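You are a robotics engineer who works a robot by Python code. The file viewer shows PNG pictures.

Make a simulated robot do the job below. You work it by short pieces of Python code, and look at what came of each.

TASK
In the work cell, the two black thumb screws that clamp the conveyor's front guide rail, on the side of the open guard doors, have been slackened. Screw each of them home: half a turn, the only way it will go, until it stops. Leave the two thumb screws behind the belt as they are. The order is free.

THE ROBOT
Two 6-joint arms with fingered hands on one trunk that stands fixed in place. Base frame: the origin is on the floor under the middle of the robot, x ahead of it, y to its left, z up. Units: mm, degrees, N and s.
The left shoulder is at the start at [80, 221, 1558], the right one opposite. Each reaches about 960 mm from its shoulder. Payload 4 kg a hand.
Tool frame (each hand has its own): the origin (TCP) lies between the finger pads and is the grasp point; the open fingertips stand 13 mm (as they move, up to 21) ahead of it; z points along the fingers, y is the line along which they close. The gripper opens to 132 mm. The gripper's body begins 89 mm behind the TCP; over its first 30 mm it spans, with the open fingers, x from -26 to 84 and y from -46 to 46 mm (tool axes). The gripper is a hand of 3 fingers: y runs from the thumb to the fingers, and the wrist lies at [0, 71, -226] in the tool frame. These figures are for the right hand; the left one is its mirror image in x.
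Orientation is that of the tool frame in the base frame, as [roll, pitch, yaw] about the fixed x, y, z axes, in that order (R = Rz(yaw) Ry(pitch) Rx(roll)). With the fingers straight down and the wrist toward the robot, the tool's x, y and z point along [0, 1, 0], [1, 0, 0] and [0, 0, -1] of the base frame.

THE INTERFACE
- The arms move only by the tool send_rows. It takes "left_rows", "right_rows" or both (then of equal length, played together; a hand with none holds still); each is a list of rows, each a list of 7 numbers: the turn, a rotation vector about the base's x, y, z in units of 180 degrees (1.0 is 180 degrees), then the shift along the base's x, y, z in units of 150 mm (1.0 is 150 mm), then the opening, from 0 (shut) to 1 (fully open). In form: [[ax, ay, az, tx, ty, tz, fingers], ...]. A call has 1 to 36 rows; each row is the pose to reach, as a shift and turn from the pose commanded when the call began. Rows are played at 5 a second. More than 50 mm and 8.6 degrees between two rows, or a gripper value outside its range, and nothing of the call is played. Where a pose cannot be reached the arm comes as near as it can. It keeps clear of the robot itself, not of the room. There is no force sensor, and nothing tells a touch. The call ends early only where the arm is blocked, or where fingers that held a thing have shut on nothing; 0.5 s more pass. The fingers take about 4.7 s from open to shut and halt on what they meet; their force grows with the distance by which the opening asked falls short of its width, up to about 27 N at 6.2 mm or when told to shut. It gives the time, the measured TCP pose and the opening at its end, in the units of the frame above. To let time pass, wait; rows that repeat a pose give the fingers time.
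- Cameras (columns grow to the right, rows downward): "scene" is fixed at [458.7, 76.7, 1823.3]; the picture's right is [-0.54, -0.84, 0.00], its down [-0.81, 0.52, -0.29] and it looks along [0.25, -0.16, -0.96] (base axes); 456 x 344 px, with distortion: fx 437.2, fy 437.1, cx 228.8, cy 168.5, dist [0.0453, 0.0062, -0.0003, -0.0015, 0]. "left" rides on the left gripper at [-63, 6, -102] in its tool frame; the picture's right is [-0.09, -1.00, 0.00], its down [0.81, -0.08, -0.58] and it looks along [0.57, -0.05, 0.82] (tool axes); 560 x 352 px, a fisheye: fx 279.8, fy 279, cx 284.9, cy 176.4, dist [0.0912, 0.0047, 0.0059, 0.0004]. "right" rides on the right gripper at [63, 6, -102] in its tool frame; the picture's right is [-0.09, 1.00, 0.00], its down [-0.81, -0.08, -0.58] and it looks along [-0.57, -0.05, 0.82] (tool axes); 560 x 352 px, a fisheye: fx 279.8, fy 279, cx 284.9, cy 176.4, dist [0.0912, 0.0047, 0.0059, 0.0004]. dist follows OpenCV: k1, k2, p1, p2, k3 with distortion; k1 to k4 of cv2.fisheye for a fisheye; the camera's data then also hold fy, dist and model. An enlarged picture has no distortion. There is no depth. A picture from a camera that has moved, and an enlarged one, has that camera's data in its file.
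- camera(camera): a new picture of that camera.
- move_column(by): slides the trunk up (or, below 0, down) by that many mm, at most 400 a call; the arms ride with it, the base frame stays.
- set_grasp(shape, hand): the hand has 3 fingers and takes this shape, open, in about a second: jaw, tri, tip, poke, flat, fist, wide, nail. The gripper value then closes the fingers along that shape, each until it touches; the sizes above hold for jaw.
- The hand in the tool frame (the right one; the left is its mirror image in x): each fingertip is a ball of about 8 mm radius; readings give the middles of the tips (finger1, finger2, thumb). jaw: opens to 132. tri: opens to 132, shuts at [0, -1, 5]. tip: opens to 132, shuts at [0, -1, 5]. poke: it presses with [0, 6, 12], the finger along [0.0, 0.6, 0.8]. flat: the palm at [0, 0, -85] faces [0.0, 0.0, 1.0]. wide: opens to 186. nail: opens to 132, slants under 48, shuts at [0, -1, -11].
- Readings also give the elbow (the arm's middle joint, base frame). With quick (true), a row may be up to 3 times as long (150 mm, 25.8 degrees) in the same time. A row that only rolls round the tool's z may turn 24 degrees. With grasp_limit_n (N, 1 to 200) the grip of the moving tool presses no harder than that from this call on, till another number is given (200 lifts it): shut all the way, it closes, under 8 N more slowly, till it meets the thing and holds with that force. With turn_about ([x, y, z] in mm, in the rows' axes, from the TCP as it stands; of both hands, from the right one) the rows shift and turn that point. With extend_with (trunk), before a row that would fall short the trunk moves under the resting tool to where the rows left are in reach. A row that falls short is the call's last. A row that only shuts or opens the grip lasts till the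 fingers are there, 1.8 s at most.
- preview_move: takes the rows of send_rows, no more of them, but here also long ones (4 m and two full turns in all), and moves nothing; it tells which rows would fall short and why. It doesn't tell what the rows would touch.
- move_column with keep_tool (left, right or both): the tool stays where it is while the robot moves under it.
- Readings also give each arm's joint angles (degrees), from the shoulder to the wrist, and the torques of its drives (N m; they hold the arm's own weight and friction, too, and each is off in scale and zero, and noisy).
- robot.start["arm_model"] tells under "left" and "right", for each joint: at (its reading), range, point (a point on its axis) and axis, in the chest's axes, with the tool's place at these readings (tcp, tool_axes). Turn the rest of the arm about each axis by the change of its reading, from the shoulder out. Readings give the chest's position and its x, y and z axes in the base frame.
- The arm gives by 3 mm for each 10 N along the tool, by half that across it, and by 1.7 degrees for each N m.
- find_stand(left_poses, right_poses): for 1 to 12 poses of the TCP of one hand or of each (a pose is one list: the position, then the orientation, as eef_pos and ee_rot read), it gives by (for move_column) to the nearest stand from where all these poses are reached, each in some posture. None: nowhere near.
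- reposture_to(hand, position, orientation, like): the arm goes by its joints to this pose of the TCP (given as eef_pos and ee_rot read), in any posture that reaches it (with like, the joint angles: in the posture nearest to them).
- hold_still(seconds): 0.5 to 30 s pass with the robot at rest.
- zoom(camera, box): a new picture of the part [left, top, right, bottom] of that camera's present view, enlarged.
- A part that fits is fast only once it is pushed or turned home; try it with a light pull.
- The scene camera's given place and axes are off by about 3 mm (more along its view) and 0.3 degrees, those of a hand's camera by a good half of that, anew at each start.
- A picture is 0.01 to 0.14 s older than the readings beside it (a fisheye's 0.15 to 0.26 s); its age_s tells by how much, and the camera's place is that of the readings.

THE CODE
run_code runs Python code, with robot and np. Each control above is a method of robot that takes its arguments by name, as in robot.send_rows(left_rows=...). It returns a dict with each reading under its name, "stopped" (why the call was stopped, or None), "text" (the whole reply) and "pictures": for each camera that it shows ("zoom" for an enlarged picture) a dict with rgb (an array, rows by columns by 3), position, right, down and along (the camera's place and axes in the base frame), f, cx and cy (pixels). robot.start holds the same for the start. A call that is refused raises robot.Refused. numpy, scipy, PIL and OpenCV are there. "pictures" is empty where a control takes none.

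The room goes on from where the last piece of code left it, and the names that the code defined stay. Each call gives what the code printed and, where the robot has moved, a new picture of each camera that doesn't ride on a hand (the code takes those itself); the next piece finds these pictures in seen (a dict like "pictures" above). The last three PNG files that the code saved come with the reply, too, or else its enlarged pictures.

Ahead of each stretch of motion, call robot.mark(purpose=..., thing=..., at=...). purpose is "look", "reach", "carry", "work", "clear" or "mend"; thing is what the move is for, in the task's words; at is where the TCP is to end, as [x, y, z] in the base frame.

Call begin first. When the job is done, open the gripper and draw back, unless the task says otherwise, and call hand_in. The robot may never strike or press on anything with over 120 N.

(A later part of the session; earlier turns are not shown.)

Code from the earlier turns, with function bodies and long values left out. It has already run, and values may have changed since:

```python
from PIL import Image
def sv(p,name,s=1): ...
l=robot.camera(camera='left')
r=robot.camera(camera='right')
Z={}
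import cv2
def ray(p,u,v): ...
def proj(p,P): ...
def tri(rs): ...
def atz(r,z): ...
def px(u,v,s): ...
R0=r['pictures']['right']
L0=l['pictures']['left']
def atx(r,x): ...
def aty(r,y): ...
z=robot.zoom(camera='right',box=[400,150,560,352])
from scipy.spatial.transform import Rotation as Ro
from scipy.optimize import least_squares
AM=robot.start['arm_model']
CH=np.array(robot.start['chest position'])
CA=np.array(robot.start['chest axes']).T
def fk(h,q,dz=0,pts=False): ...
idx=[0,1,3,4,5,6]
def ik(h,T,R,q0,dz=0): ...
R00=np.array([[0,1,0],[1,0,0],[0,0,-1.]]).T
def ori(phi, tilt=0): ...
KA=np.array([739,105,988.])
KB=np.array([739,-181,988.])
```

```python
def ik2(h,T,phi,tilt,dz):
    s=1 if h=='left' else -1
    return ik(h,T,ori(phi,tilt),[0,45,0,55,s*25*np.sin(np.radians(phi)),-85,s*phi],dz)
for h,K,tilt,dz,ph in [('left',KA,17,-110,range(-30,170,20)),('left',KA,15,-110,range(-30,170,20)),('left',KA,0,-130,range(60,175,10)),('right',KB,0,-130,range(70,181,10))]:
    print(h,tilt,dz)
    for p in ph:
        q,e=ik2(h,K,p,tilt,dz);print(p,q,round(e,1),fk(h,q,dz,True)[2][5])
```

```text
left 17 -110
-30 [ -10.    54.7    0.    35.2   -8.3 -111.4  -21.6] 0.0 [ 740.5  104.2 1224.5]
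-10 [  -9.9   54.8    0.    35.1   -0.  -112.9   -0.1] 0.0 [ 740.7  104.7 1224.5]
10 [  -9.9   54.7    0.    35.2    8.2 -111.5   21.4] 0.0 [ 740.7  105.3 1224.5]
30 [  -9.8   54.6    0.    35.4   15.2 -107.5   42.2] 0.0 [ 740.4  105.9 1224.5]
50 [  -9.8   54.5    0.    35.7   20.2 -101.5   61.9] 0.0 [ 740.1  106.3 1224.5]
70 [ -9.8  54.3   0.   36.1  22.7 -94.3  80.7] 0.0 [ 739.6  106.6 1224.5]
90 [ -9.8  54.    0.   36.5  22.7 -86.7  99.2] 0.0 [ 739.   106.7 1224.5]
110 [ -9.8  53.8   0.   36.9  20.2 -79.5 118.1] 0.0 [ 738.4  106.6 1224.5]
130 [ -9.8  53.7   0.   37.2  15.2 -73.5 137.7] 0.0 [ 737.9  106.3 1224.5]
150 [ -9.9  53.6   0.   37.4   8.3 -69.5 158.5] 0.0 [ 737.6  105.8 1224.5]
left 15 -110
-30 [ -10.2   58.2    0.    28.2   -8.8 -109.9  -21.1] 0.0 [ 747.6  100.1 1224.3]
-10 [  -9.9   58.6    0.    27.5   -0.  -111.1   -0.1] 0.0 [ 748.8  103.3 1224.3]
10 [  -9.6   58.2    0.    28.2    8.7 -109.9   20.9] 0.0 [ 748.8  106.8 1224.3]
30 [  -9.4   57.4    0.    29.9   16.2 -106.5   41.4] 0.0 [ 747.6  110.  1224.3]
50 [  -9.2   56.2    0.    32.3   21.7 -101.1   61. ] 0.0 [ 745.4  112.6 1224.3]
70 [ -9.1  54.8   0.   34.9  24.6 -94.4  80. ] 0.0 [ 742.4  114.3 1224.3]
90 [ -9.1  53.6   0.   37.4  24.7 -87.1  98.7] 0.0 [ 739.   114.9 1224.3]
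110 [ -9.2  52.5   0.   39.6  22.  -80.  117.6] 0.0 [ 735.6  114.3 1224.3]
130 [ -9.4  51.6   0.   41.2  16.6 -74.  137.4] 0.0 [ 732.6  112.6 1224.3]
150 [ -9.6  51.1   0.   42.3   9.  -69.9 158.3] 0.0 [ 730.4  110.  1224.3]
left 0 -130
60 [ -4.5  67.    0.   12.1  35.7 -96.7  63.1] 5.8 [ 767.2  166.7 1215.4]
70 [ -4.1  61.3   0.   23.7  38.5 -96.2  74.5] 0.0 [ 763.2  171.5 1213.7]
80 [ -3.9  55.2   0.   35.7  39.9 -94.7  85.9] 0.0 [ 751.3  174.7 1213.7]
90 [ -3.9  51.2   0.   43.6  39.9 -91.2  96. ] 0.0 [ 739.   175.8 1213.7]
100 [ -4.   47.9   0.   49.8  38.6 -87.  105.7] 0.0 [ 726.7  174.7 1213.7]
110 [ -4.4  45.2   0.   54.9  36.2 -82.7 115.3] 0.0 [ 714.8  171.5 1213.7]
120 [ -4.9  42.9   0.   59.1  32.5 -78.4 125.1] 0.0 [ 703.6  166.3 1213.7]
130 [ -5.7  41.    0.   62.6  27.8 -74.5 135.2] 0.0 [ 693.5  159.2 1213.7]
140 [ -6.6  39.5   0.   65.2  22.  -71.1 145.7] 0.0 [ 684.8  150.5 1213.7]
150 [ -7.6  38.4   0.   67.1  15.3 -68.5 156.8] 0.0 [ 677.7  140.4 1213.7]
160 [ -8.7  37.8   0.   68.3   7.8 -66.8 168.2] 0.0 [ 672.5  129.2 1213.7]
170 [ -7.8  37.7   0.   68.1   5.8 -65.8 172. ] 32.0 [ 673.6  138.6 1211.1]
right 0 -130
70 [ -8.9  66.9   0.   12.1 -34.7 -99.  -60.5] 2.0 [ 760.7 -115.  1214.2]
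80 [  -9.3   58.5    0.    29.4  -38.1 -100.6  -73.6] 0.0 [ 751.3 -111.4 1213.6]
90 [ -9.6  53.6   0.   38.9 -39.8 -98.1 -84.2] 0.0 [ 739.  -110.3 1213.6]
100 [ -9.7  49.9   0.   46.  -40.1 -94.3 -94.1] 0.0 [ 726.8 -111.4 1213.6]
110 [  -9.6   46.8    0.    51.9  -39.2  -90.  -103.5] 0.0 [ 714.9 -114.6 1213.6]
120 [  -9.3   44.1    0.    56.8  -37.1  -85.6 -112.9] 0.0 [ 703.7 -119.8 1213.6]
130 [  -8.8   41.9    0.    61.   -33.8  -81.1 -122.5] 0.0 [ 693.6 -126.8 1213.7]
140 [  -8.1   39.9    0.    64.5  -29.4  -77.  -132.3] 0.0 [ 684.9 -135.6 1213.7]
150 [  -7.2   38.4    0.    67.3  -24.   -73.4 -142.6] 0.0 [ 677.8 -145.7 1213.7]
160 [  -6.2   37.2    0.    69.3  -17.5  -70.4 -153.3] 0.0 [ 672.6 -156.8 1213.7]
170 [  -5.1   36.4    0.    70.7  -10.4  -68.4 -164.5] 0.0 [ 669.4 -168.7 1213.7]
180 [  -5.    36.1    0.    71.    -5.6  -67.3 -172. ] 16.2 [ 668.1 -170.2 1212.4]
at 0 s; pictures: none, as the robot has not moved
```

```python
def pose(res,h): return np.array(res[h+'_eef_pos'],float),Ro.from_euler('xyz',res[h+'_ee_rot'],degrees=True).as_matrix()
CMD={h:pose(robot.start,h) for h in('left','right')}
def rows_for(h,traj):
    P0,R0_=CMD[h]
    return [[*(Ro.from_matrix(R@R0_.T).as_rotvec()/np.pi),*((P-P0)/150),float(g)] for P,R,g in traj]
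def prof(n,ramp=3):
    v=np.minimum(1,np.minimum(np.arange(1,n+1),np.arange(n,0,-1))/(ramp+.5));return np.cumsum(v)/v.sum()
def ss(x): x=np.clip(x,0,1);return x*x*(3-2*x)
def approach(h,goal,phi,tilt,n=27):
    P0=CMD[h][0];tr=[];sr=np.r_[prof(n-3,2),1,1,1]
    for i in range(n):
        t=(i+1)/n
        P=P0.copy();P[:2]+=(goal[:2]-P0[:2])*ss((t-.12)/.88)**1.4;P[2]+=(goal[2]-P0[2])*ss(t/.65)
        tr.append((P,ori(phi*sr[i],tilt*sr[i]),1-(1-.36)*min(1,t/.7)))
    return tr
tl=approach('left',np.array([739,105,1055.]),158,10);tr_=approach('right',np.array([733,-179,1055.]),171,0)
for h,t in(('left',tl),('right',tr_)):
    q=AM[h]['at']
    for P,R,g in t[::2]:
        q,e=ik(h,P,R,q);print(h,P,q,round(e,1),'wrist',P+R@[0,71,-226],'thumb',P+R@[0,-18-66*g,0])
print(robot.preview_move(left_rows=rows_for('left',tl),right_rows=rows_for('right',tr_))['text'])
print(atz(ray(Z['E'],*px(100,790,2.5)),830))
```

```text
left [599.3 221.  943.5] [   0.4   39.5    0.    35.7    1.7 -115.     2.6] 0.1 wrist [ 669.5  224.5 1169.7] thumb [517.6 217.  943.2]
left [599.3 221.  951.1] [   1.8   38.5    0.    38.5    9.5 -115.    14.8] 5.1 wrist [ 664.   239.  1178.3] thumb [524.8 200.3 949.8]
left [599.7 220.7 964.6] [   3.1   35.7    0.    45.4   17.8 -115.    29.4] 9.7 wrist [ 655.   252.1 1192.8] thumb [536.4 184.7 962.2]
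left [602.5 218.4 981.9] [   3.9   31.7    0.    55.8   25.4 -115.    45.3] 6.7 wrist [ 645.8  259.8 1211. ] thumb [553.2 171.2 978.5]
left [ 608.9  213.  1000.9] [   4.1   29.2    0.    63.9   31.3 -113.2   61.1] 0.0 wrist [ 638.9  260.8 1230.9] thumb [575.  159.  996.8]
left [ 619.4  204.3 1019.7] [   3.5   28.5    0.    68.4   34.6 -108.    76.1] 0.0 wrist [ 635.8  254.5 1250.6] thumb [ 601.   148.  1014.9]
left [ 633.7  192.4 1036.2] [   2.2   28.7    0.    70.9   35.1 -101.4   90.5] 0.0 wrist [ 637.1  241.5 1267.9] thumb [ 629.9  137.9 1031. ]
left [ 651.1  178.  1048.6] [  0.2  29.9   0.   71.2  33.2 -93.8 104.3] 0.0 wrist [ 643.1  222.9 1281. ] thumb [ 660.   128.6 1043. ]
left [ 670.5  161.9 1054.7] [ -2.   31.8   0.   69.1  29.1 -85.6 118. ] 0.0 wrist [ 653.2  200.2 1287.8] thumb [ 689.2  120.3 1048.9]
left [ 690.3  145.4 1055. ] [ -4.4  34.6   0.   64.6  23.4 -77.4 132. ] 0.0 wrist [ 666.5  175.5 1288.8] thumb [ 716.   113.  1049.1]
left [ 708.9  130.  1055. ] [ -6.6  38.    0.   58.7  16.3 -70.3 147.1] 0.0 wrist [ 681.4  151.1 1289.3] thumb [ 741.6  104.9 1048.5]
left [ 724.5  117.1 1055. ] [ -8.3  41.8   0.   52.    9.1 -65.  161.8] 0.0 wrist [ 696.   130.3 1289.8] thumb [ 761.8   99.8 1047.9]
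left [ 735.1  108.2 1055. ] [ -9.1  44.9   0.   46.4   7.2 -62.1 165.4] 0.0 wrist [ 706.6  119.7 1289.9] thumb [ 773.2   92.8 1047.7]
left [ 739.  105. 1055.] [ -9.4  46.1   0.   44.2   7.2 -61.1 165.5] 0.0 wrist [ 710.6  116.5 1289.9] thumb [ 777.1   89.6 1047.7]
right [ 599.9 -220.8  944. ] [  -0.4   39.9    0.    35.1   -1.9 -114.9   -2.8] 0.0 wrist [ 670.8 -217.  1170. ] thumb [ 518.3 -225.2  944. ]
right [ 599.9 -220.8  951.6] [  -2.    39.5    0.    36.7  -10.4 -115.   -15.9] 3.8 wrist [ 667.9 -200.3 1177.6] thumb [ 525.9 -243.1  951.6]
right [ 600.3 -220.7  965. ] [  -3.7   37.2    0.    42.7  -19.8 -115.   -31.3] 7.9 wrist [ 660.5 -183.  1191. ] thumb [ 538.6 -259.3  965. ]
right [ 602.9 -219.8  982.2] [  -5.3   33.     0.    53.2  -28.5 -115.   -47.8] 4.8 wrist [ 651.1 -167.6 1208.2] thumb [ 556.6 -270.1  982.2]
right [ 609.1 -217.9 1001.1] [  -6.7   30.3    0.    61.5  -35.2 -112.6  -63.7] 0.0 wrist [ 641.7 -154.9 1227.1] thumb [ 579.7 -274.6 1001.1]
right [ 619.  -214.8 1019.8] [  -7.8   28.9    0.    66.9  -39.2 -107.2  -78.2] 0.0 wrist [ 634.  -145.4 1245.8] thumb [ 606.6 -272.9 1019.8]
right [ 632.7 -210.5 1036.3] [  -8.5   28.2    0.    70.8  -40.6 -100.3  -91.8] 0.0 wrist [ 628.8 -139.6 1262.3] thumb [ 635.7 -265.4 1036.3]
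right [ 649.3 -205.3 1048.6] [  -8.7   28.1    0.    73.1  -39.4  -92.4 -104.6] 0.0 wrist [ 626.9 -137.9 1274.6] thumb [ 665.2 -253.2 1048.6]
right [ 667.7 -199.5 1054.7] [  -8.4   28.4    0.    73.6  -35.8  -83.7 -117.1] 0.0 wrist [ 628.3 -140.4 1280.7] thumb [ 693.2 -237.8 1054.7]
right [ 686.6 -193.6 1055. ] [  -7.7   29.     0.    72.6  -30.   -74.9 -130.3] 0.0 wrist [ 633.1 -146.9 1281. ] thumb [ 718.1 -221.  1055. ]
right [ 704.3 -188.  1055. ] [  -6.5   30.1    0.    70.9  -21.9  -67.2 -145.3] 0.0 wrist [ 640.4 -157.1 1281. ] thumb [ 741.9 -206.2 1055. ]
right [ 719.2 -183.3 1055. ] [  -5.3   31.6    0.    68.4  -12.6  -61.9 -160.5] 0.0 wrist [ 649.7 -168.5 1281. ] thumb [ 760.  -192.1 1055. ]
right [ 729.3 -180.2 1055. ] [  -5.2   33.3    0.    65.5  -10.5  -60.1 -163.8] 0.0 wrist [ 659.2 -169.1 1281. ] thumb [ 770.5 -186.7 1055. ]
right [ 733. -179. 1055.] [  -5.3   34.     0.    64.3  -10.6  -59.6 -163.6] 0.0 wrist [ 662.9 -167.9 1281. ] thumb [ 774.2 -185.5 1055. ]
left hand would fall short: row 2, 3, 4, 5, 6, 7, 8, 9, 10 (row 2: joint 5 at its end (1 is at the shoulder); short by 4.0 mm and 3.0 degrees; another posture of the arm reaches the last pose; with extend_with the robot looks for a place from which the rows are in reach)
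right hand would fall short: row 2, 3, 4, 5, 6, 7, 8, 9 (row 2: joint 5 at its end (1 is at the shoulder); short by 3.0 mm and 3.0 degrees; another posture of the arm reaches the last pose; with extend_with the robot looks for a place from which the rows are in reach)
left fingertips at the last pose, as now bent (base frame): [[674.0, 144.0, 1064.0], [665.0, 121.0, 1064.0], [806.0, 77.0, 1039.0]]
right fingertips at the last pose, as now bent (base frame): [[657.0, -179.0, 1051.0], [660.0, -156.0, 1051.0], [806.0, -191.0, 1052.0]]
[659.1 473.  830. ]
at 0 s; pictures: scene
```

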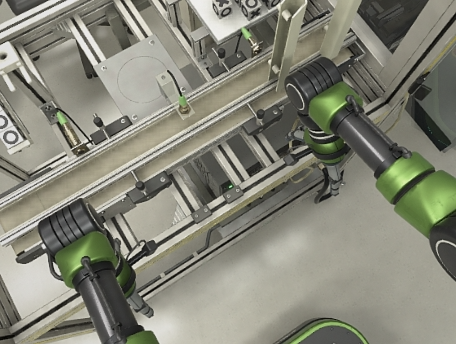

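```python
def approach(h,goal,phi,tilt,n=28):
    P0=CMD[h][0];tr=[];sr=np.r_[prof(n-3,2),1,1,1]
    for i in range(n):
        t=(i+1)/n
        P=P0.copy();P[:2]+=(goal[:2]-P0[:2])*ss((t-.08)/.92)**1.3;P[2]+=(goal[2]-P0[2])*ss(t/.65)
        tt=8*min(1,(i+1)/4); tt+= (tilt-8)*ss((t-.3)/.5)
        tr.append((P,ori(phi*sr[i],tt),1-(1-.36)*min(1,t/.7)))
    return tr
tl=approach('left',np.array([739,105,1055.]),158,10);tr_=approach('right',np.array([733,-179,1055.]),171,0)
for t in (tl,tr_): print(max(np.degrees(Ro.from_matrix(a[1]@b[1].T).magnitude()) for a,b in zip(t,t[1:])))
print(robot.preview_move(left_rows=rows_for('left',tl),right_rows=rows_for('right',tr_))['text'])
```

```text
7.041783882453761
7.576077009426516
left hand would fall short: row 2, 3, 4, 5, 6, 7, 8, 9 (row 2: joint 5 at its end (1 is at the shoulder); short by 5.0 mm and 6.0 degrees; another posture of the arm reaches the last pose; with extend_with the robot looks for a place from which the rows are in reach)
right hand would fall short: row 2, 3, 4, 5, 6, 7 (row 2: joint 5 at its end (1 is at the shoulder); short by 5.0 mm and 6.0 degrees; another posture of the arm reaches the last pose; with extend_with the robot looks for a place from which the rows are in reach)
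left fingertips at the last pose, as now bent (base frame): [[674.0, 144.0, 1064.0], [665.0, 121.0, 1064.0], [806.0, 77.0, 1039.0]]
right fingertips at the last pose, as now bent (base frame): [[657.0, -179.0, 1051.0], [660.0, -156.0, 1051.0], [806.0, -191.0, 1052.0]]
at 0 s; pictures: scene
```

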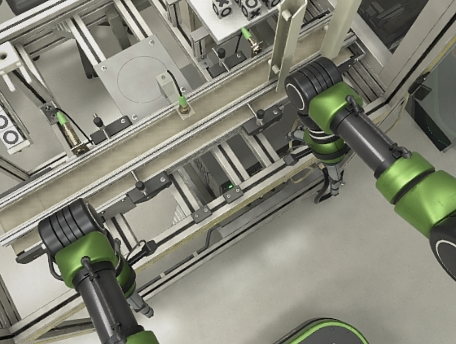

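```python
def ikf(h,T,R,q0,dz=0):
    def f(x):
        q=np.zeros(7);q[idx]=x;t,r_=fk(h,q,dz)
        return np.r_[t-T,300*Ro.from_matrix(r_@R.T).as_rotvec()]
    s=least_squares(f,np.array(q0)[idx]);q=np.zeros(7);q[idx]=s.x;return q,np.linalg.norm(s.fun)
def pitch(h,t,q=None,dz=0):
    q=AM[h]['at'] if q is None else q;o=[]
    for P,R,g in t:
        q,e=ikf(h,P,R,q,dz);o.append(q)
    return np.array(o)
print(pitch('left',tl)[:12,5])
def approach(h,goal,phi,tilt,n=28):
    P0=CMD[h][0];tr=[];sr=np.r_[prof(n-3,1),1,1,1]
    for i in range(n):
        t=(i+1)/n
        P=P0.copy();P[:2]+=(goal[:2]-P0[:2])*(.12*ss(t/.3)+.88*ss((t-.2)/.8)**1.2);P[2]+=(goal[2]-P0[2])*ss((t-.07)/.6)
        tr.append((P,ori(phi*sr[i],tilt*sr[i]),1-(1-.36)*min(1,t/.7)))
    return tr
tl=approach('left',np.array([739,105,1055.]),158,10);tr_=approach('right',np.array([733,-179,1055.]),171,0)
print(pitch('left',tl)[:12,[3,5]].T);print(pitch('right',tr_)[:12,[3,5]].T)
print(robot.preview_move(left_rows=rows_for('left',tl),right_rows=rows_for('right',tr_))['text'])
```

```text
[-115.7 -116.3 -116.5 -116.1 -116.  -115.6 -114.7 -113.5 -111.9 -109.8
 -107.4 -104.7]
[[  35.3   36.    37.2   39.4   42.2   45.6   49.3   53.    56.6   59.8
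    62.4   64.6]
 [-114.6 -114.1 -113.5 -113.1 -112.8 -112.4 -111.8 -110.9 -109.7 -108.
  -105.9 -103.5]]
[[  34.2   33.8   34.1   35.6   38.2   41.7   45.5   49.6   53.6   57.2
    60.4   63.2]
 [-114.4 -113.7 -113.  -112.6 -112.4 -112.2 -111.7 -110.9 -109.7 -108.
  -105.9 -103.4]]
every row is in reach
left fingertips at the last pose, as now bent (base frame): [[674.0, 144.0, 1064.0], [665.0, 121.0, 1064.0], [806.0, 77.0, 1039.0]]
right fingertips at the last pose, as now bent (base frame): [[657.0, -179.0, 1051.0], [660.0, -156.0, 1051.0], [806.0, -191.0, 1052.0]]
at 0 s; pictures: scene
```

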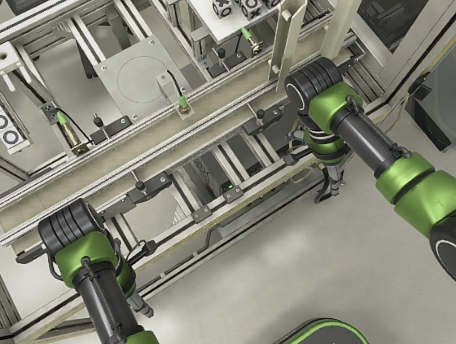

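```python
def go(left=None,right=None,**kw):
    a={}
    if left: a['left_rows']=rows_for('left',left)
    if right: a['right_rows']=rows_for('right',right)
    res=robot.send_rows(**a,**kw)
    for h,t in(('left',left),('right',right)):
        if t: CMD[h]=(t[-1][0].copy(),t[-1][1].copy()) if not res['stopped'] else pose(res,h)
    print(res['text']);return res
def zoomat(cam,P,half,name,s=1,base=None):
    p=base or robot.camera(camera=cam)['pictures'][cam]
    u,v=proj(p,P);z=robot.zoom(camera=cam,box=[int(round(u-half)),int(round(v-half)),int(round(u-half))+2*half,int(round(v-half))+2*half])['pictures']['zoom']
    Z[name]=z;Z[name+'_full']=p;sv(z,name+'.png',s);return z
robot.mark(purpose='reach',thing='the two front thumb screws',at=[739,105,1055])
res=go(tl,tr_)
zoomat('left',[739,105,988],45,'L1',1.5);zoomat('right',[739,-181,988],45,'R1',1.5)
Image.fromarray(np.vstack([Z['L1_full']['rgb'],Z['R1_full']['rgb']])).resize((1120,1408)).save('f.png')
print(Z['L1']['rgb'].shape)
```

```text
time: 6.9
left_eef_pos: [737.3, 104.9, 1056.5]
left_ee_rot: [169.8, -0.1, -112.2]
left_grip_width: 47.8
left_shape: jaw
left_fingertips: [[-12.5, 32.1, 5.5], [12.2, 31.9, 4.4], [0.0, -32.5, 3.8]]
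left_joint angles: [-9.4, 44.6, 0.0, 47.5, 7.2, -62.9, 165.6]
left_joint torques: [-1.64, 20.99, -0.11, 8.02, -0.09, 0.36, 0.13]
left_elbow: [368.0, 174.9, 1316.8]
right_eef_pos: [731.2, -178.3, 1055.0]
right_ee_rot: [179.7, 0.0, -98.9]
right_grip_width: 48.0
right_shape: jaw
right_fingertips: [[12.0, 32.0, 5.1], [-12.3, 31.9, 5.3], [0.1, -32.9, 4.4]]
right_joint angles: [-5.2, 33.1, 0.0, 66.5, -10.4, -60.9, -163.9]
right_joint torques: [-0.33, 23.25, 0.1, 7.71, -0.21, 0.39, -0.05]
right_elbow: [313.7, -198.5, 1264.8]
left joints allow a turn about the tool's z of: [40.0, 0.0]
right joints allow a turn about the tool's z of: [80.0, 0.0]
trunk travel left (down, up): [-811.0, 29.0]
chest position: [6.3, -0.8, 1558.2]
chest axes: [[1.0, 0.0, -0.0037], [0.0, 1.0, 0.0002], [0.0037, -0.0002, 1.0]]
(560, 560, 3)
at 7 s; pictures: scene, L1.png, R1.png, f.png
```

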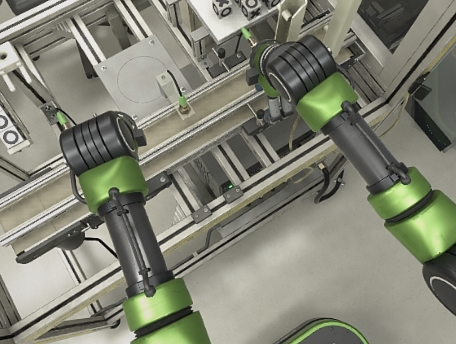

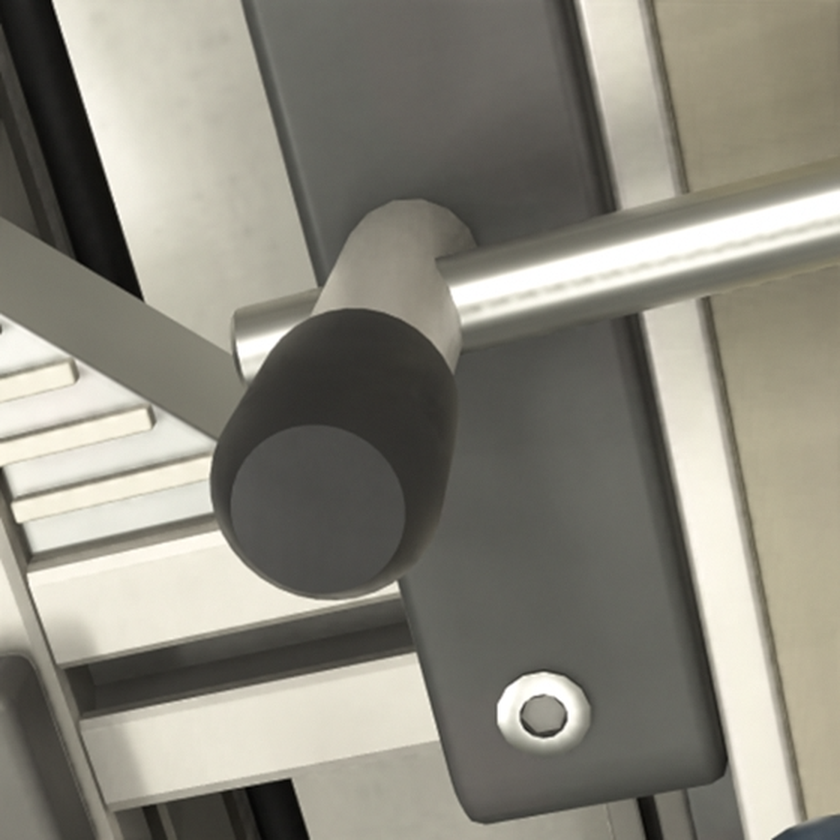

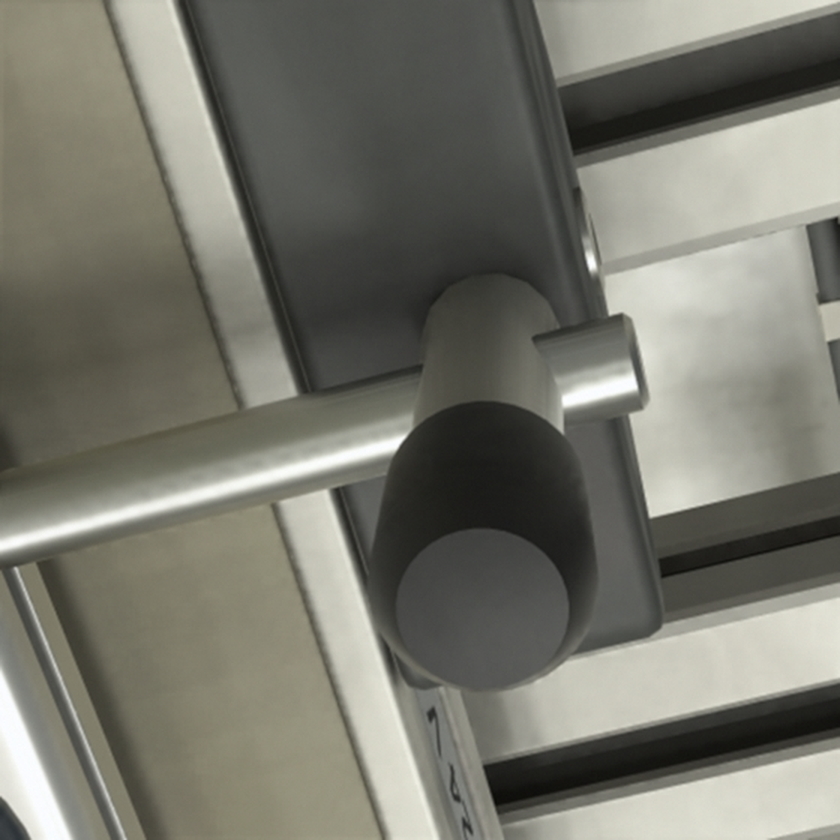

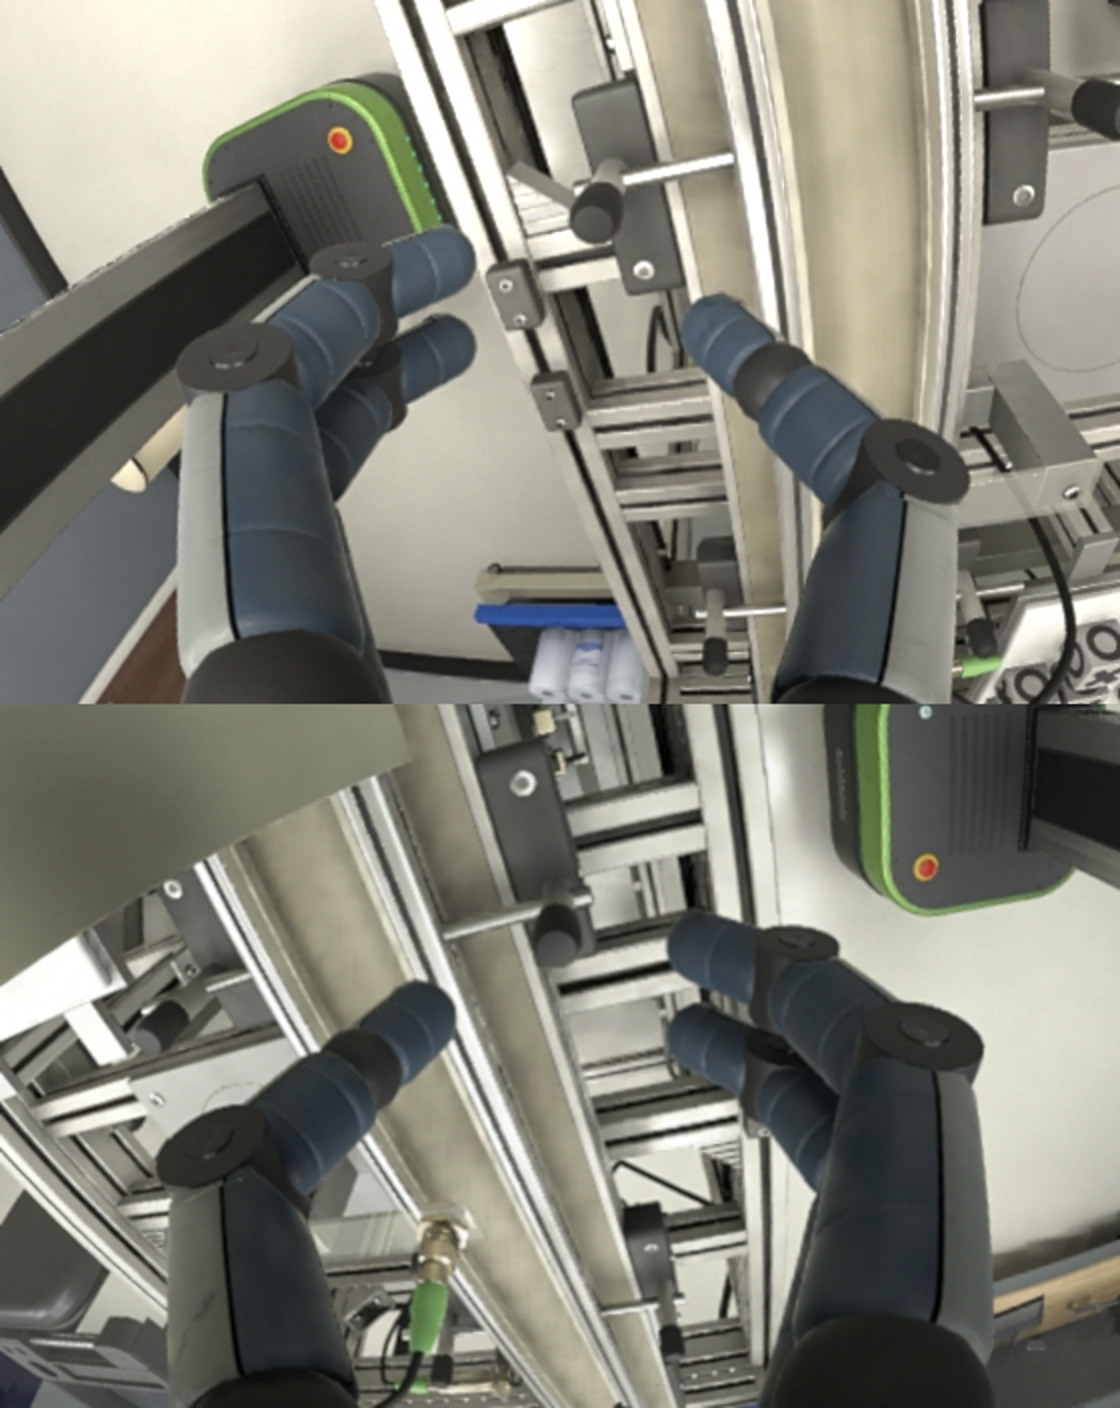

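```python
def zoombox(cam,box,name,s=1.5):
    z=robot.zoom(camera=cam,box=box)['pictures']['zoom'];Z[name]=z;sv(z,name+'.png',s);return z
zoombox('left',[325,285,391,351],'L1b');zoombox('right',[300,270,366,336],'R1b');zoombox('scene',[235,5,345,135],'S1',2.5)
```

```text
at 7 s; pictures: L1b.png, R1b.png, S1.png
```

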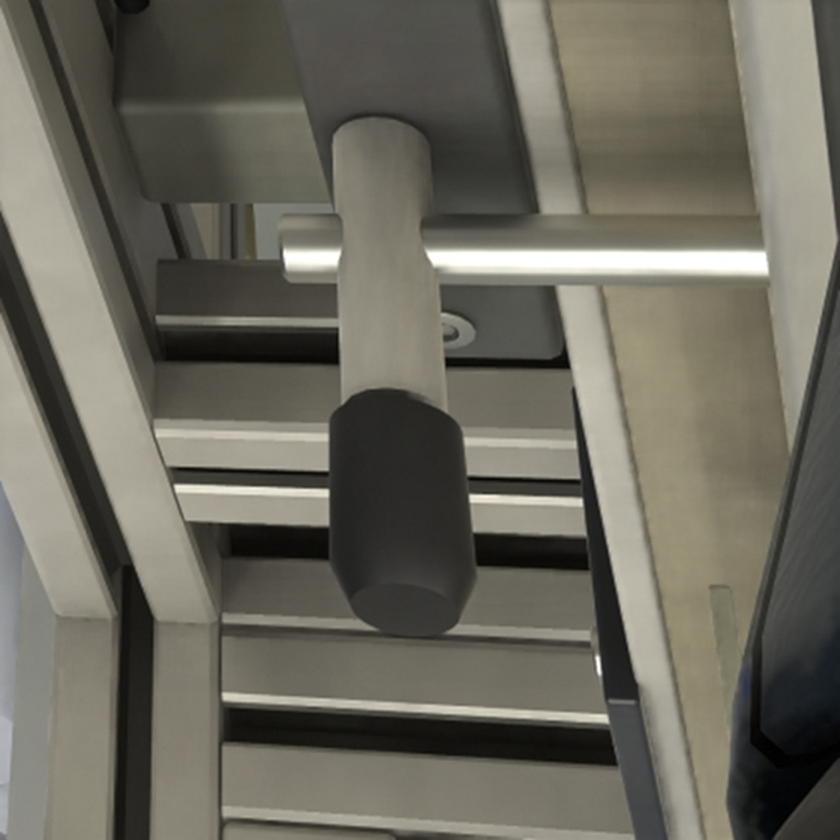

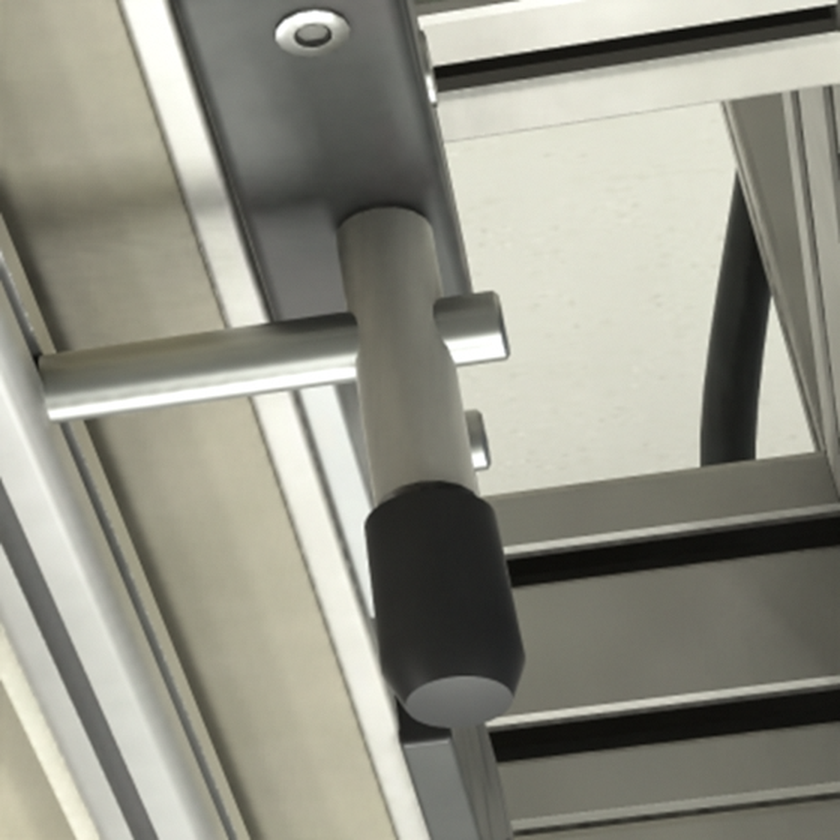

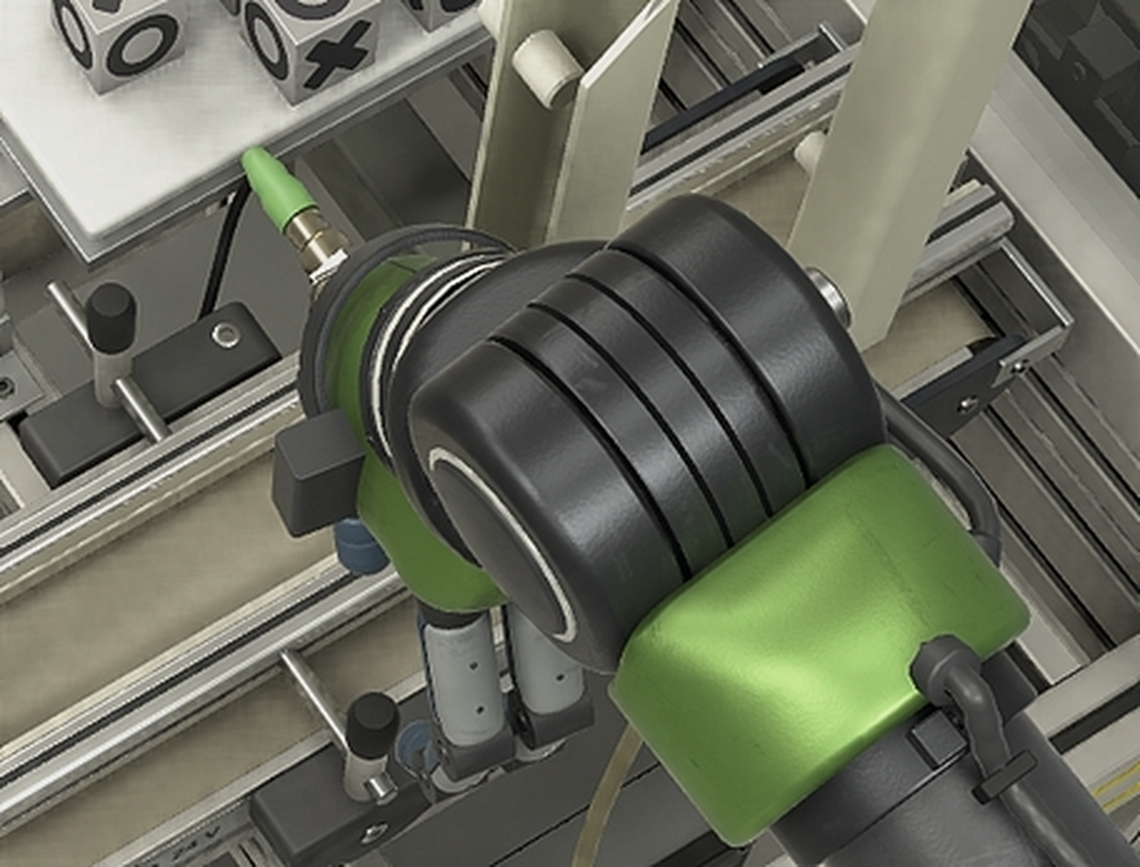

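```python
rA=[ray(Z['L1'],*px(318,510,1.5)),ray(Z['R1b'],*px(459,701,1.5))];rB=[ray(Z['R1'],*px(483,609,1.5)),ray(Z['L1b'],*px(406,609,1.5))]
sA=ray(Z['A'],*px(583,443,2.5));sB=ray(Z['B'],*px(535,332,2.5))
print('A',tri(rA),tri(rA+[sA]));print('B',tri(rB),tri(rB+[sB]))
TA=tri(rA)[0];TB=tri(rB)[0]
for q in [(330,415),(463,428),(329,555),(477,567),(350,607),(461,612),(334,143),(430,148)]:
    print(q,aty(ray(Z['L1b'],*px(*q,1.5)),TB[1]))
c=[ray(Z['L1b'],*px(711,586,1.5)),ray(Z['R1_full'],*px(411,762-704,2)),ray(Z['G'],*px(399,596,2.5))]
print('channel',tri(c[:2]),tri(c))
Pr,Rr=pose(res,'right')
def intool(p,u,v,x,P,R):
    o,d=ray(p,u,v);o=R.T@(o-P);d=R.T@d;return o+d*(x-o[0])/d[0]
for n,q,x in [('thumb knuckle centre',(210,1143-704),10),('knuckle outer',(157,1165-704),10),('tip',(420,1015-704),0),('base outer',(140,1405-704),10),('finger knuckle outer',(984,1050-704),22)]:
    print(n,intool(Z['R1_full'],*px(*q,2),x,Pr,Rr))
P_,R_=pose(robot.start,'right');print('open knuckle',intool(R0,*px(192,445,2),10,P_,R_),intool(R0,*px(139,465,2),10,P_,R_))
for q in [(275,430),(345,412),(367,455),(293,478),(290,535)]:
    print(q,[intool(Z['S1'],*px(*q,2.5),x,Pr,Rr) for x in(-30,-45,-60)])
zoombox('scene',[20,80,170,200],'S2',2.5)
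```

```text
A (array([ 735.5,  106.3, 1003.7]), [0.83, 0.83]) (array([ 735.8,  105.8, 1004. ]), [1.27, 0.54, 0.83])
B (array([ 735.9, -173.4, 1003. ]), [0.36, 0.36]) (array([ 735.9, -175.5, 1003.8]), [1.64, 1.71, 2.39])
(330, 415) [ 727.9 -173.4  981.5]
(463, 428) [ 743.2 -173.4  982.7]
(329, 555) [ 727.2 -173.4  997.5]
(477, 567) [ 743.6 -173.4  998.2]
(350, 607) [ 729.4 -173.4 1003. ]
(461, 612) [ 741.5 -173.4 1003. ]
(334, 143) [ 729.6 -173.4  946.4]
(430, 148) [ 741.7 -173.4  947.1]
channel (array([ 768.3, -236.7,  968.9]), [0.59, 0.59]) (array([ 768.1, -239.4,  969.2]), [1.61, 2.71, 3.5])
thumb knuckle centre [ 10.  -59.2 -44. ]
knuckle outer [ 10.  -67.6 -49. ]
tip [  0.  -36.2   9.6]
base outer [ 10.  -46.5 -87.3]
finger knuckle outer [ 22.   57.3 -50.2]
open knuckle [ 10.  -59.8 -44.7] [ 10.  -68.4 -49.2]
(275, 430) [array([ -30. ,  -27.6, -100.5]), array([ -45. ,    0.8, -156.1]), array([ -60. ,   29.2, -211.7])]
(345, 412) [array([ -30. ,    6.5, -162.8]), array([ -45. ,   32. , -213.2]), array([ -60. ,   57.6, -263.6])]
(367, 455) [array([ -30. ,   18.6, -162.6]), array([ -45. ,   43.2, -213. ]), array([ -60. ,   67.7, -263.4])]
(293, 478) [array([-30., -16., -95.]), array([ -45. ,   11.5, -151.1]), array([ -60. ,   38.9, -207.1])]
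(290, 535) [array([-30. , -15. , -66.1]), array([ -45. ,   12.3, -124.5]), array([ -60. ,   39.7, -183. ])]
at 7 s; pictures: S2.png
```

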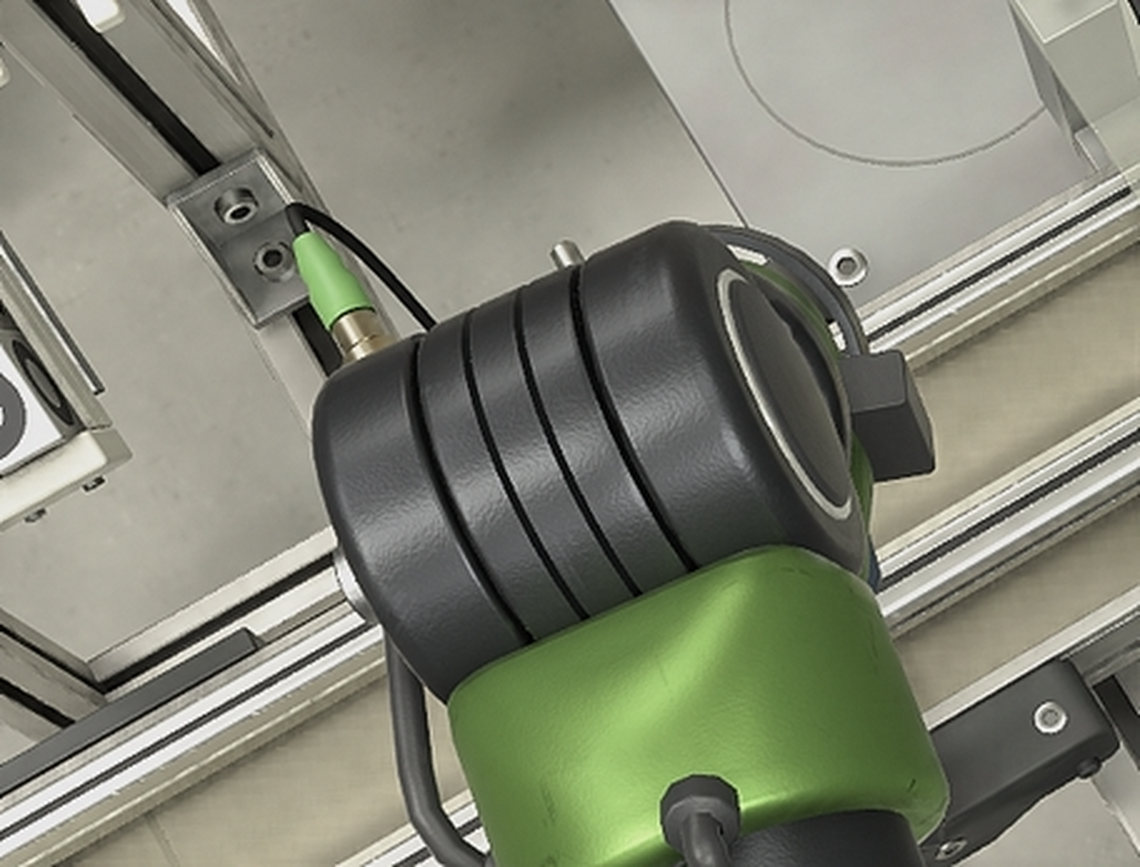

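```python
KT=np.array([0,2.2,4.6])
GA=np.array([735.6,106.2,990.]);GB=np.array([735.9,-173.6,990.])
def gp(G,phi,tilt,up=0):
    R=ori(phi,tilt);return G-R@KT+[0,0,up],R
for h,G,tilt,dz,ph in [('left',GA,15,-100,[158,100,20,-10,-40]),('left',GA,14,-100,[158,100,20,-10,-40]),('right',GB,-10,-220,[173,171,168,130,90,80,75,72]),('right',GB,-10,-260,[171,90,80,75,72])]:
    print(h,tilt,dz)
    for p in ph:
        q,e=ik2(h,gp(G,p,tilt)[0],p,tilt,dz);F=fk(h,q,dz,True)[2];print(p,q,round(e,1),F[5],F[3])
def enh(z,P,name,half=200):
    u,v=proj(z,P);g=z['rgb'].astype(float).mean(2);g=cv2.GaussianBlur(g,(0,0),2.0)
    m=np.median(g[int(v)-30:int(v)+30,int(u)-30:int(u)+30])
    Image.fromarray(np.clip((g-m)*22+128,0,255).astype('uint8')).resize((840,840)).save(name)
zl=zoomat('left',TA,20,'L2');zr=zoomat('right',TB,20,'R2',1.5)
enh(zl,TA,'e1.png');enh(zr,TB,'e2.png');print(zl['f'])
```

```text
left 15 -100
158 [ -9.8  50.9   0.   41.8   5.5 -68.4 166.8] 0.0 [ 729.5  108.7 1230.2] [ 391.   166.8 1251.6]
100 [ -9.3  52.3   0.   39.3  23.7 -83.3 108.3] 0.0 [ 734.4  112.7 1230.2] [ 396.1  168.3 1259. ]
20 [  -9.6   55.2    0.    33.5   12.9 -110.3   31.8] 0.0 [ 741.8  108.5 1230.2] [ 405.5  165.3 1275.6]
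-10 [  -9.9   55.6    0.    32.8   -0.1 -113.4   -0.1] 0.0 [ 742.1  105.1 1230.2] [ 406.4  163.5 1277.7]
-40 [ -10.1   55.2    0.    33.5  -13.  -110.3  -32. ] 0.0 [ 740.7  102.  1230.2] [ 404.9  162.1 1275.6]
left 14 -100
158 [ -9.7  49.7   0.   44.1   5.8 -68.5 166.8] 0.0 [ 725.6  110.2 1230. ] [ 386.7  168.  1245. ]
100 [ -9.   51.8   0.   40.1  24.7 -83.5 108. ] 0.0 [ 733.7  116.8 1230. ] [ 394.8  170.4 1256.5]
20 [  -9.4   56.8    0.    30.3   13.2 -109.7   31.4] 0.0 [ 745.8  109.9 1230. ] [ 410.6  165.5 1285. ]
-10 [  -9.9   57.5    0.    28.9   -0.1 -112.4   -0.1] 0.0 [ 746.3  104.4 1230. ] [ 412.3  162.5 1289.2]
-40 [ -10.3   56.8    0.    30.3  -13.3 -109.6  -31.7] 0.0 [ 743.9   99.3 1230. ] [ 409.7  160.2 1285. ]
right -10 -220
173 [  -6.3   34.6    0.    88.2  -10.6  -73.9 -168.4] 0.0 [ 629.3 -160.5 1204.9] [ 323.2 -194.5 1051.3]
171 [  -6.7   34.7    0.    88.   -12.5  -74.2 -166.3] 0.0 [ 629.8 -156.8 1204.9] [ 323.7 -192.9 1051.9]
168 [  -7.3   35.     0.    87.6  -15.2  -74.7 -163.2] 0.0 [ 630.9 -151.3 1204.9] [ 324.6 -190.3 1052.9]
130 [ -12.5   41.8    0.    75.   -42.8  -88.6 -127.6] 0.0 [ 666.9  -91.3 1204.9] [ 352.2 -161.2 1084.3]
90 [ -13.3   56.1    0.    47.7  -52.  -108.9  -92.3] 0.0 [ 735.9  -66.2 1204.8] [ 403.8 -144.9 1160.5]
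80 [ -12.8   61.4    0.    37.   -50.  -112.8  -81.6] 0.0 [ 754.6  -67.8 1204.8] [ 419.3 -144.2 1192.4]
75 [ -12.5   65.     0.    29.8  -48.  -114.   -75.3] 0.0 [ 763.7  -69.8 1204.8] [ 427.9 -144.4 1214.2]
72 [ -12.3   67.9    0.    23.8  -46.4 -113.9  -70.8] 0.0 [ 769.1  -71.4 1204.8] [ 434.  -144.5 1232.6]
right -10 -260
171 [  -6.7   37.8    0.    90.1  -12.2  -79.1 -167.4] 0.0 [ 629.8 -156.8 1204.9] [ 338.3 -191.1 1025.2]
90 [ -13.3   57.8    0.    51.   -53.5 -112.   -96.6] 0.0 [ 735.9  -66.2 1204.8] [ 408.9 -143.7 1130.7]
80 [ -12.8   64.1    0.    37.9  -51.4 -115.   -85. ] 5.4 [ 759.7  -67.6 1202.9] [ 425.6 -143.3 1168.7]
75 [ -12.4   70.     0.    25.7  -48.6 -115.   -76.6] 8.3 [ 773.4  -68.6 1202.4] [ 437.3 -142.8 1206. ]
72 [ -12.3   73.2    0.    19.3  -46.8 -115.   -71.8] 6.9 [ 777.6  -70.1 1203. ] [ 442.  -143.  1226.2]
2089.0
at 7 s; pictures: R2.png, e1.png, e2.png
```

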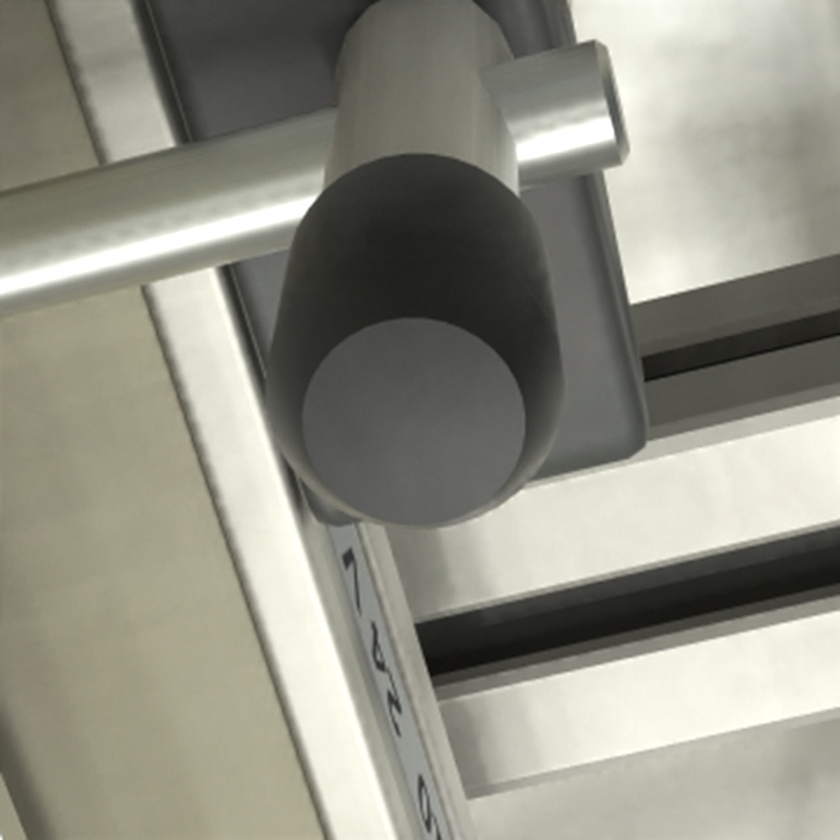

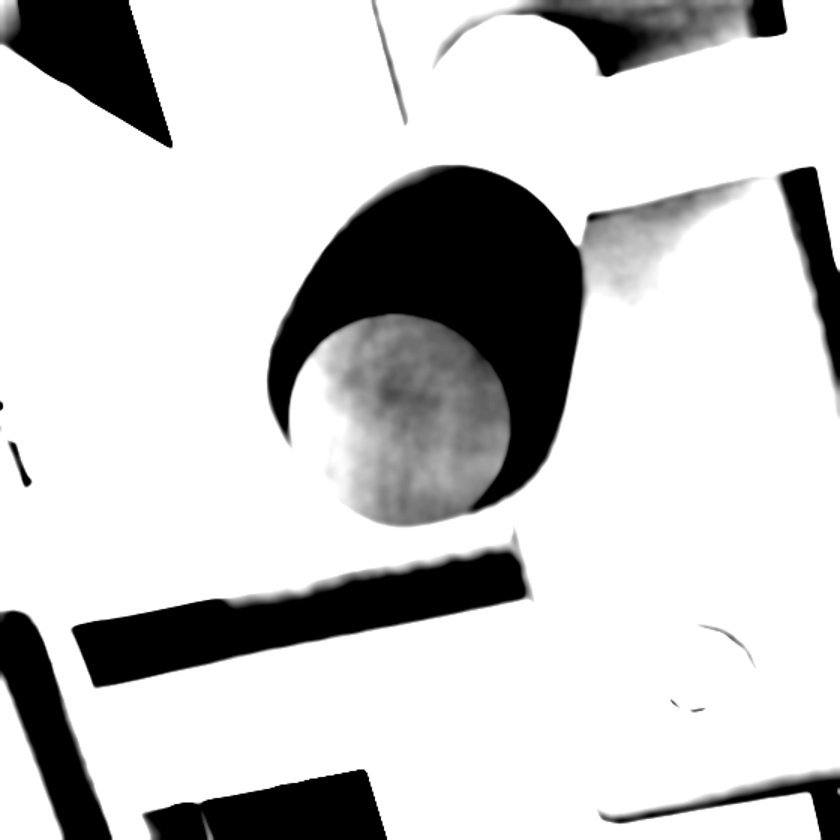

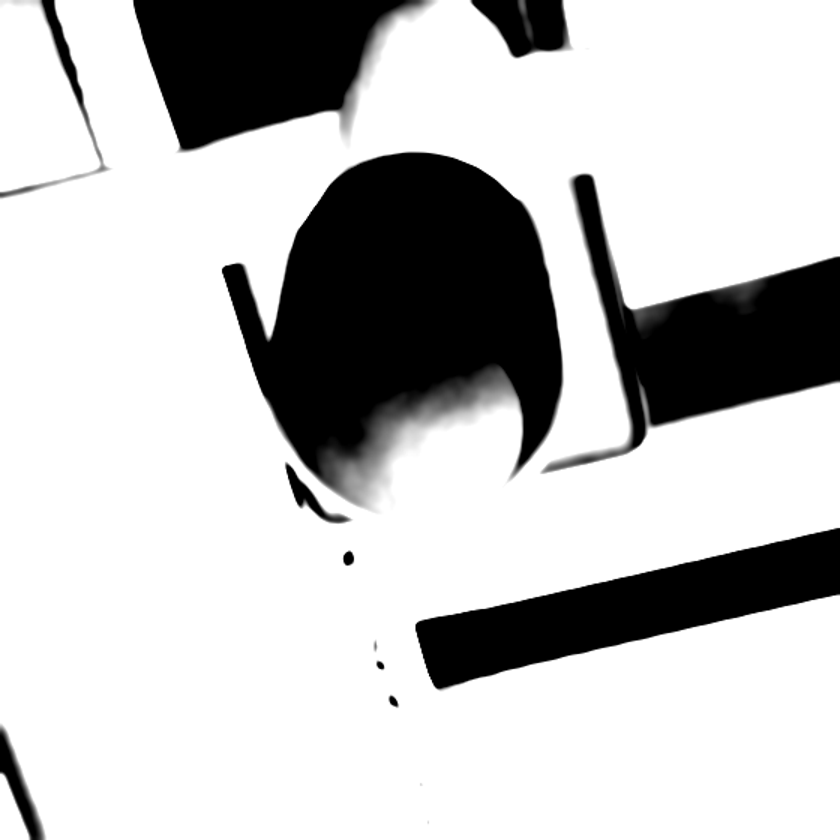

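```python
N=121;gx=np.linspace(-7.5,7.5,N);GX,GY=np.meshgrid(gx,gx)   # picture: up=+x, left=+y (as seen from above)
RR=np.hypot(GX,GY)
def rect(z,T):
    P=np.stack([T[0]-GY,T[1]-GX,np.full_like(GX,T[2])],-1)-z['position']
    c=P@np.array([z['right'],z['down'],z['along']]).T
    g=cv2.GaussianBlur(z['rgb'].astype('float32').mean(2),(0,0),.8)
    return cv2.remap(g,(z['cx']+z['f']*c[...,0]/c[...,2]).astype('float32'),(z['cy']+z['f']*c[...,1]/c[...,2]).astype('float32'),cv2.INTER_LINEAR)
from scipy.ndimage import map_coordinates,gaussian_filter
def findtop(z,T,span=3):
    g=gaussian_filter(z['rgb'].astype(float).mean(2),1);th=np.linspace(0,2*np.pi,72,endpoint=False);U=np.c_[np.cos(th),np.sin(th),0*th]
    M=np.array([z['right'],z['down'],z['along']]).T
    def samp(C,r):
        c=(C+r*U-z['position'])@M;return map_coordinates(g,[z['cy']+z['f']*c[:,1]/c[:,2],z['cx']+z['f']*c[:,0]/c[:,2]],order=1)
    def sc(C,r): return np.minimum(np.abs(samp(C,r-.15)-samp(C,r+.15)),8).mean()
    b=max(((sc(T+[a,b_,0],r),a,b_,r) for a in np.arange(-span,span+.01,.2) for b_ in np.arange(-span,span+.01,.2) for r in(5.8,6.0,6.2)))
    b=max(((sc(T+[a,b_,0],r),a,b_,r) for a in b[1]+np.arange(-.2,.21,.05) for b_ in b[2]+np.arange(-.2,.21,.05) for r in b[3]+np.arange(-.15,.16,.05)))
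    return T+[b[1],b[2],0],b[3],b[0]
MK=RR<5.4
def flat(im):
    A=np.stack([np.ones_like(GX),GX,GY,GX*GX,GY*GY,GX*GY],-1);co=np.linalg.lstsq(A[MK],im[MK],rcond=None)[0]
    d=(im-A@co)*MK;return gaussian_filter(d,1.5)/np.maximum(gaussian_filter(MK*1.,1.5),.1)*MK
TOP={}
def snap(cam,T,name,k=5):
    p=robot.camera(camera=cam)['pictures'][cam];u,v=proj(p,T);zs=[]
    for i in range(k):
        a,b=int(u)-42+[0,7,-6,4,-9,11][i],int(v)-42+[0,5,8,-7,-4,2][i]
        zs.append(robot.zoom(camera=cam,box=[a,b,a+84,b+84])['pictures']['zoom'])
    C,r_,s=findtop(zs[0],np.array(T,float));Z[name]=zs[0];Z[name+'_full']=p
    ims=[flat(rect(z,C)) for z in zs];TOP[name]=np.mean(ims,0)
    print(name,'centre',C,'r %.2f score %.1f'%(r_,s),'std %.2f self-corr %.2f'%(TOP[name][MK].std(),np.corrcoef(ims[0][MK],ims[1][MK])[0,1]));return C
def hp(a): return (a-gaussian_filter(a,8)/np.maximum(gaussian_filter(MK*1.,8),.1))*MK
def turn(a,b):
    A=hp(TOP[a]).astype('float32');B=hp(TOP[b]);an=np.arange(-270,90,1.);c=[]
    for t in an:
        W=cv2.warpAffine(A,cv2.getRotationMatrix2D((60,60),t,1),(N,N));c.append(np.corrcoef(W[RR<5.1],B[RR<5.1])[0,1])
    c=np.array(c);i=c.argmax();far=np.abs((an-an[i]+180)%360-180)>20
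    print(a,'->',b,'turn (ccw+)',an[i],'corr %.2f next %.2f'%(c[i],c[far].max()));return an[i]
def show(names,f='tops.png'):
    Image.fromarray(np.hstack([np.clip(128+TOP[n]/TOP[n][MK].std()*45,0,255) for n in names]).astype('uint8')).resize((330*len(names),330),Image.BICUBIC).save(f)
snap('left',TA,'A0');snap('right',TB,'B0');turn('A0','B0');show(['A0','B0'])
```

```text
A0 centre [ 734.4  106.2 1003.7] r 5.90 score 7.8 std 0.81 self-corr 0.96
B0 centre [ 736.4 -173.3 1003. ] r 5.90 score 7.7 std 1.05 self-corr 0.96
A0 -> B0 turn (ccw+) -227.0 corr 0.27 next 0.17
at 7 s; pictures: tops.png
```

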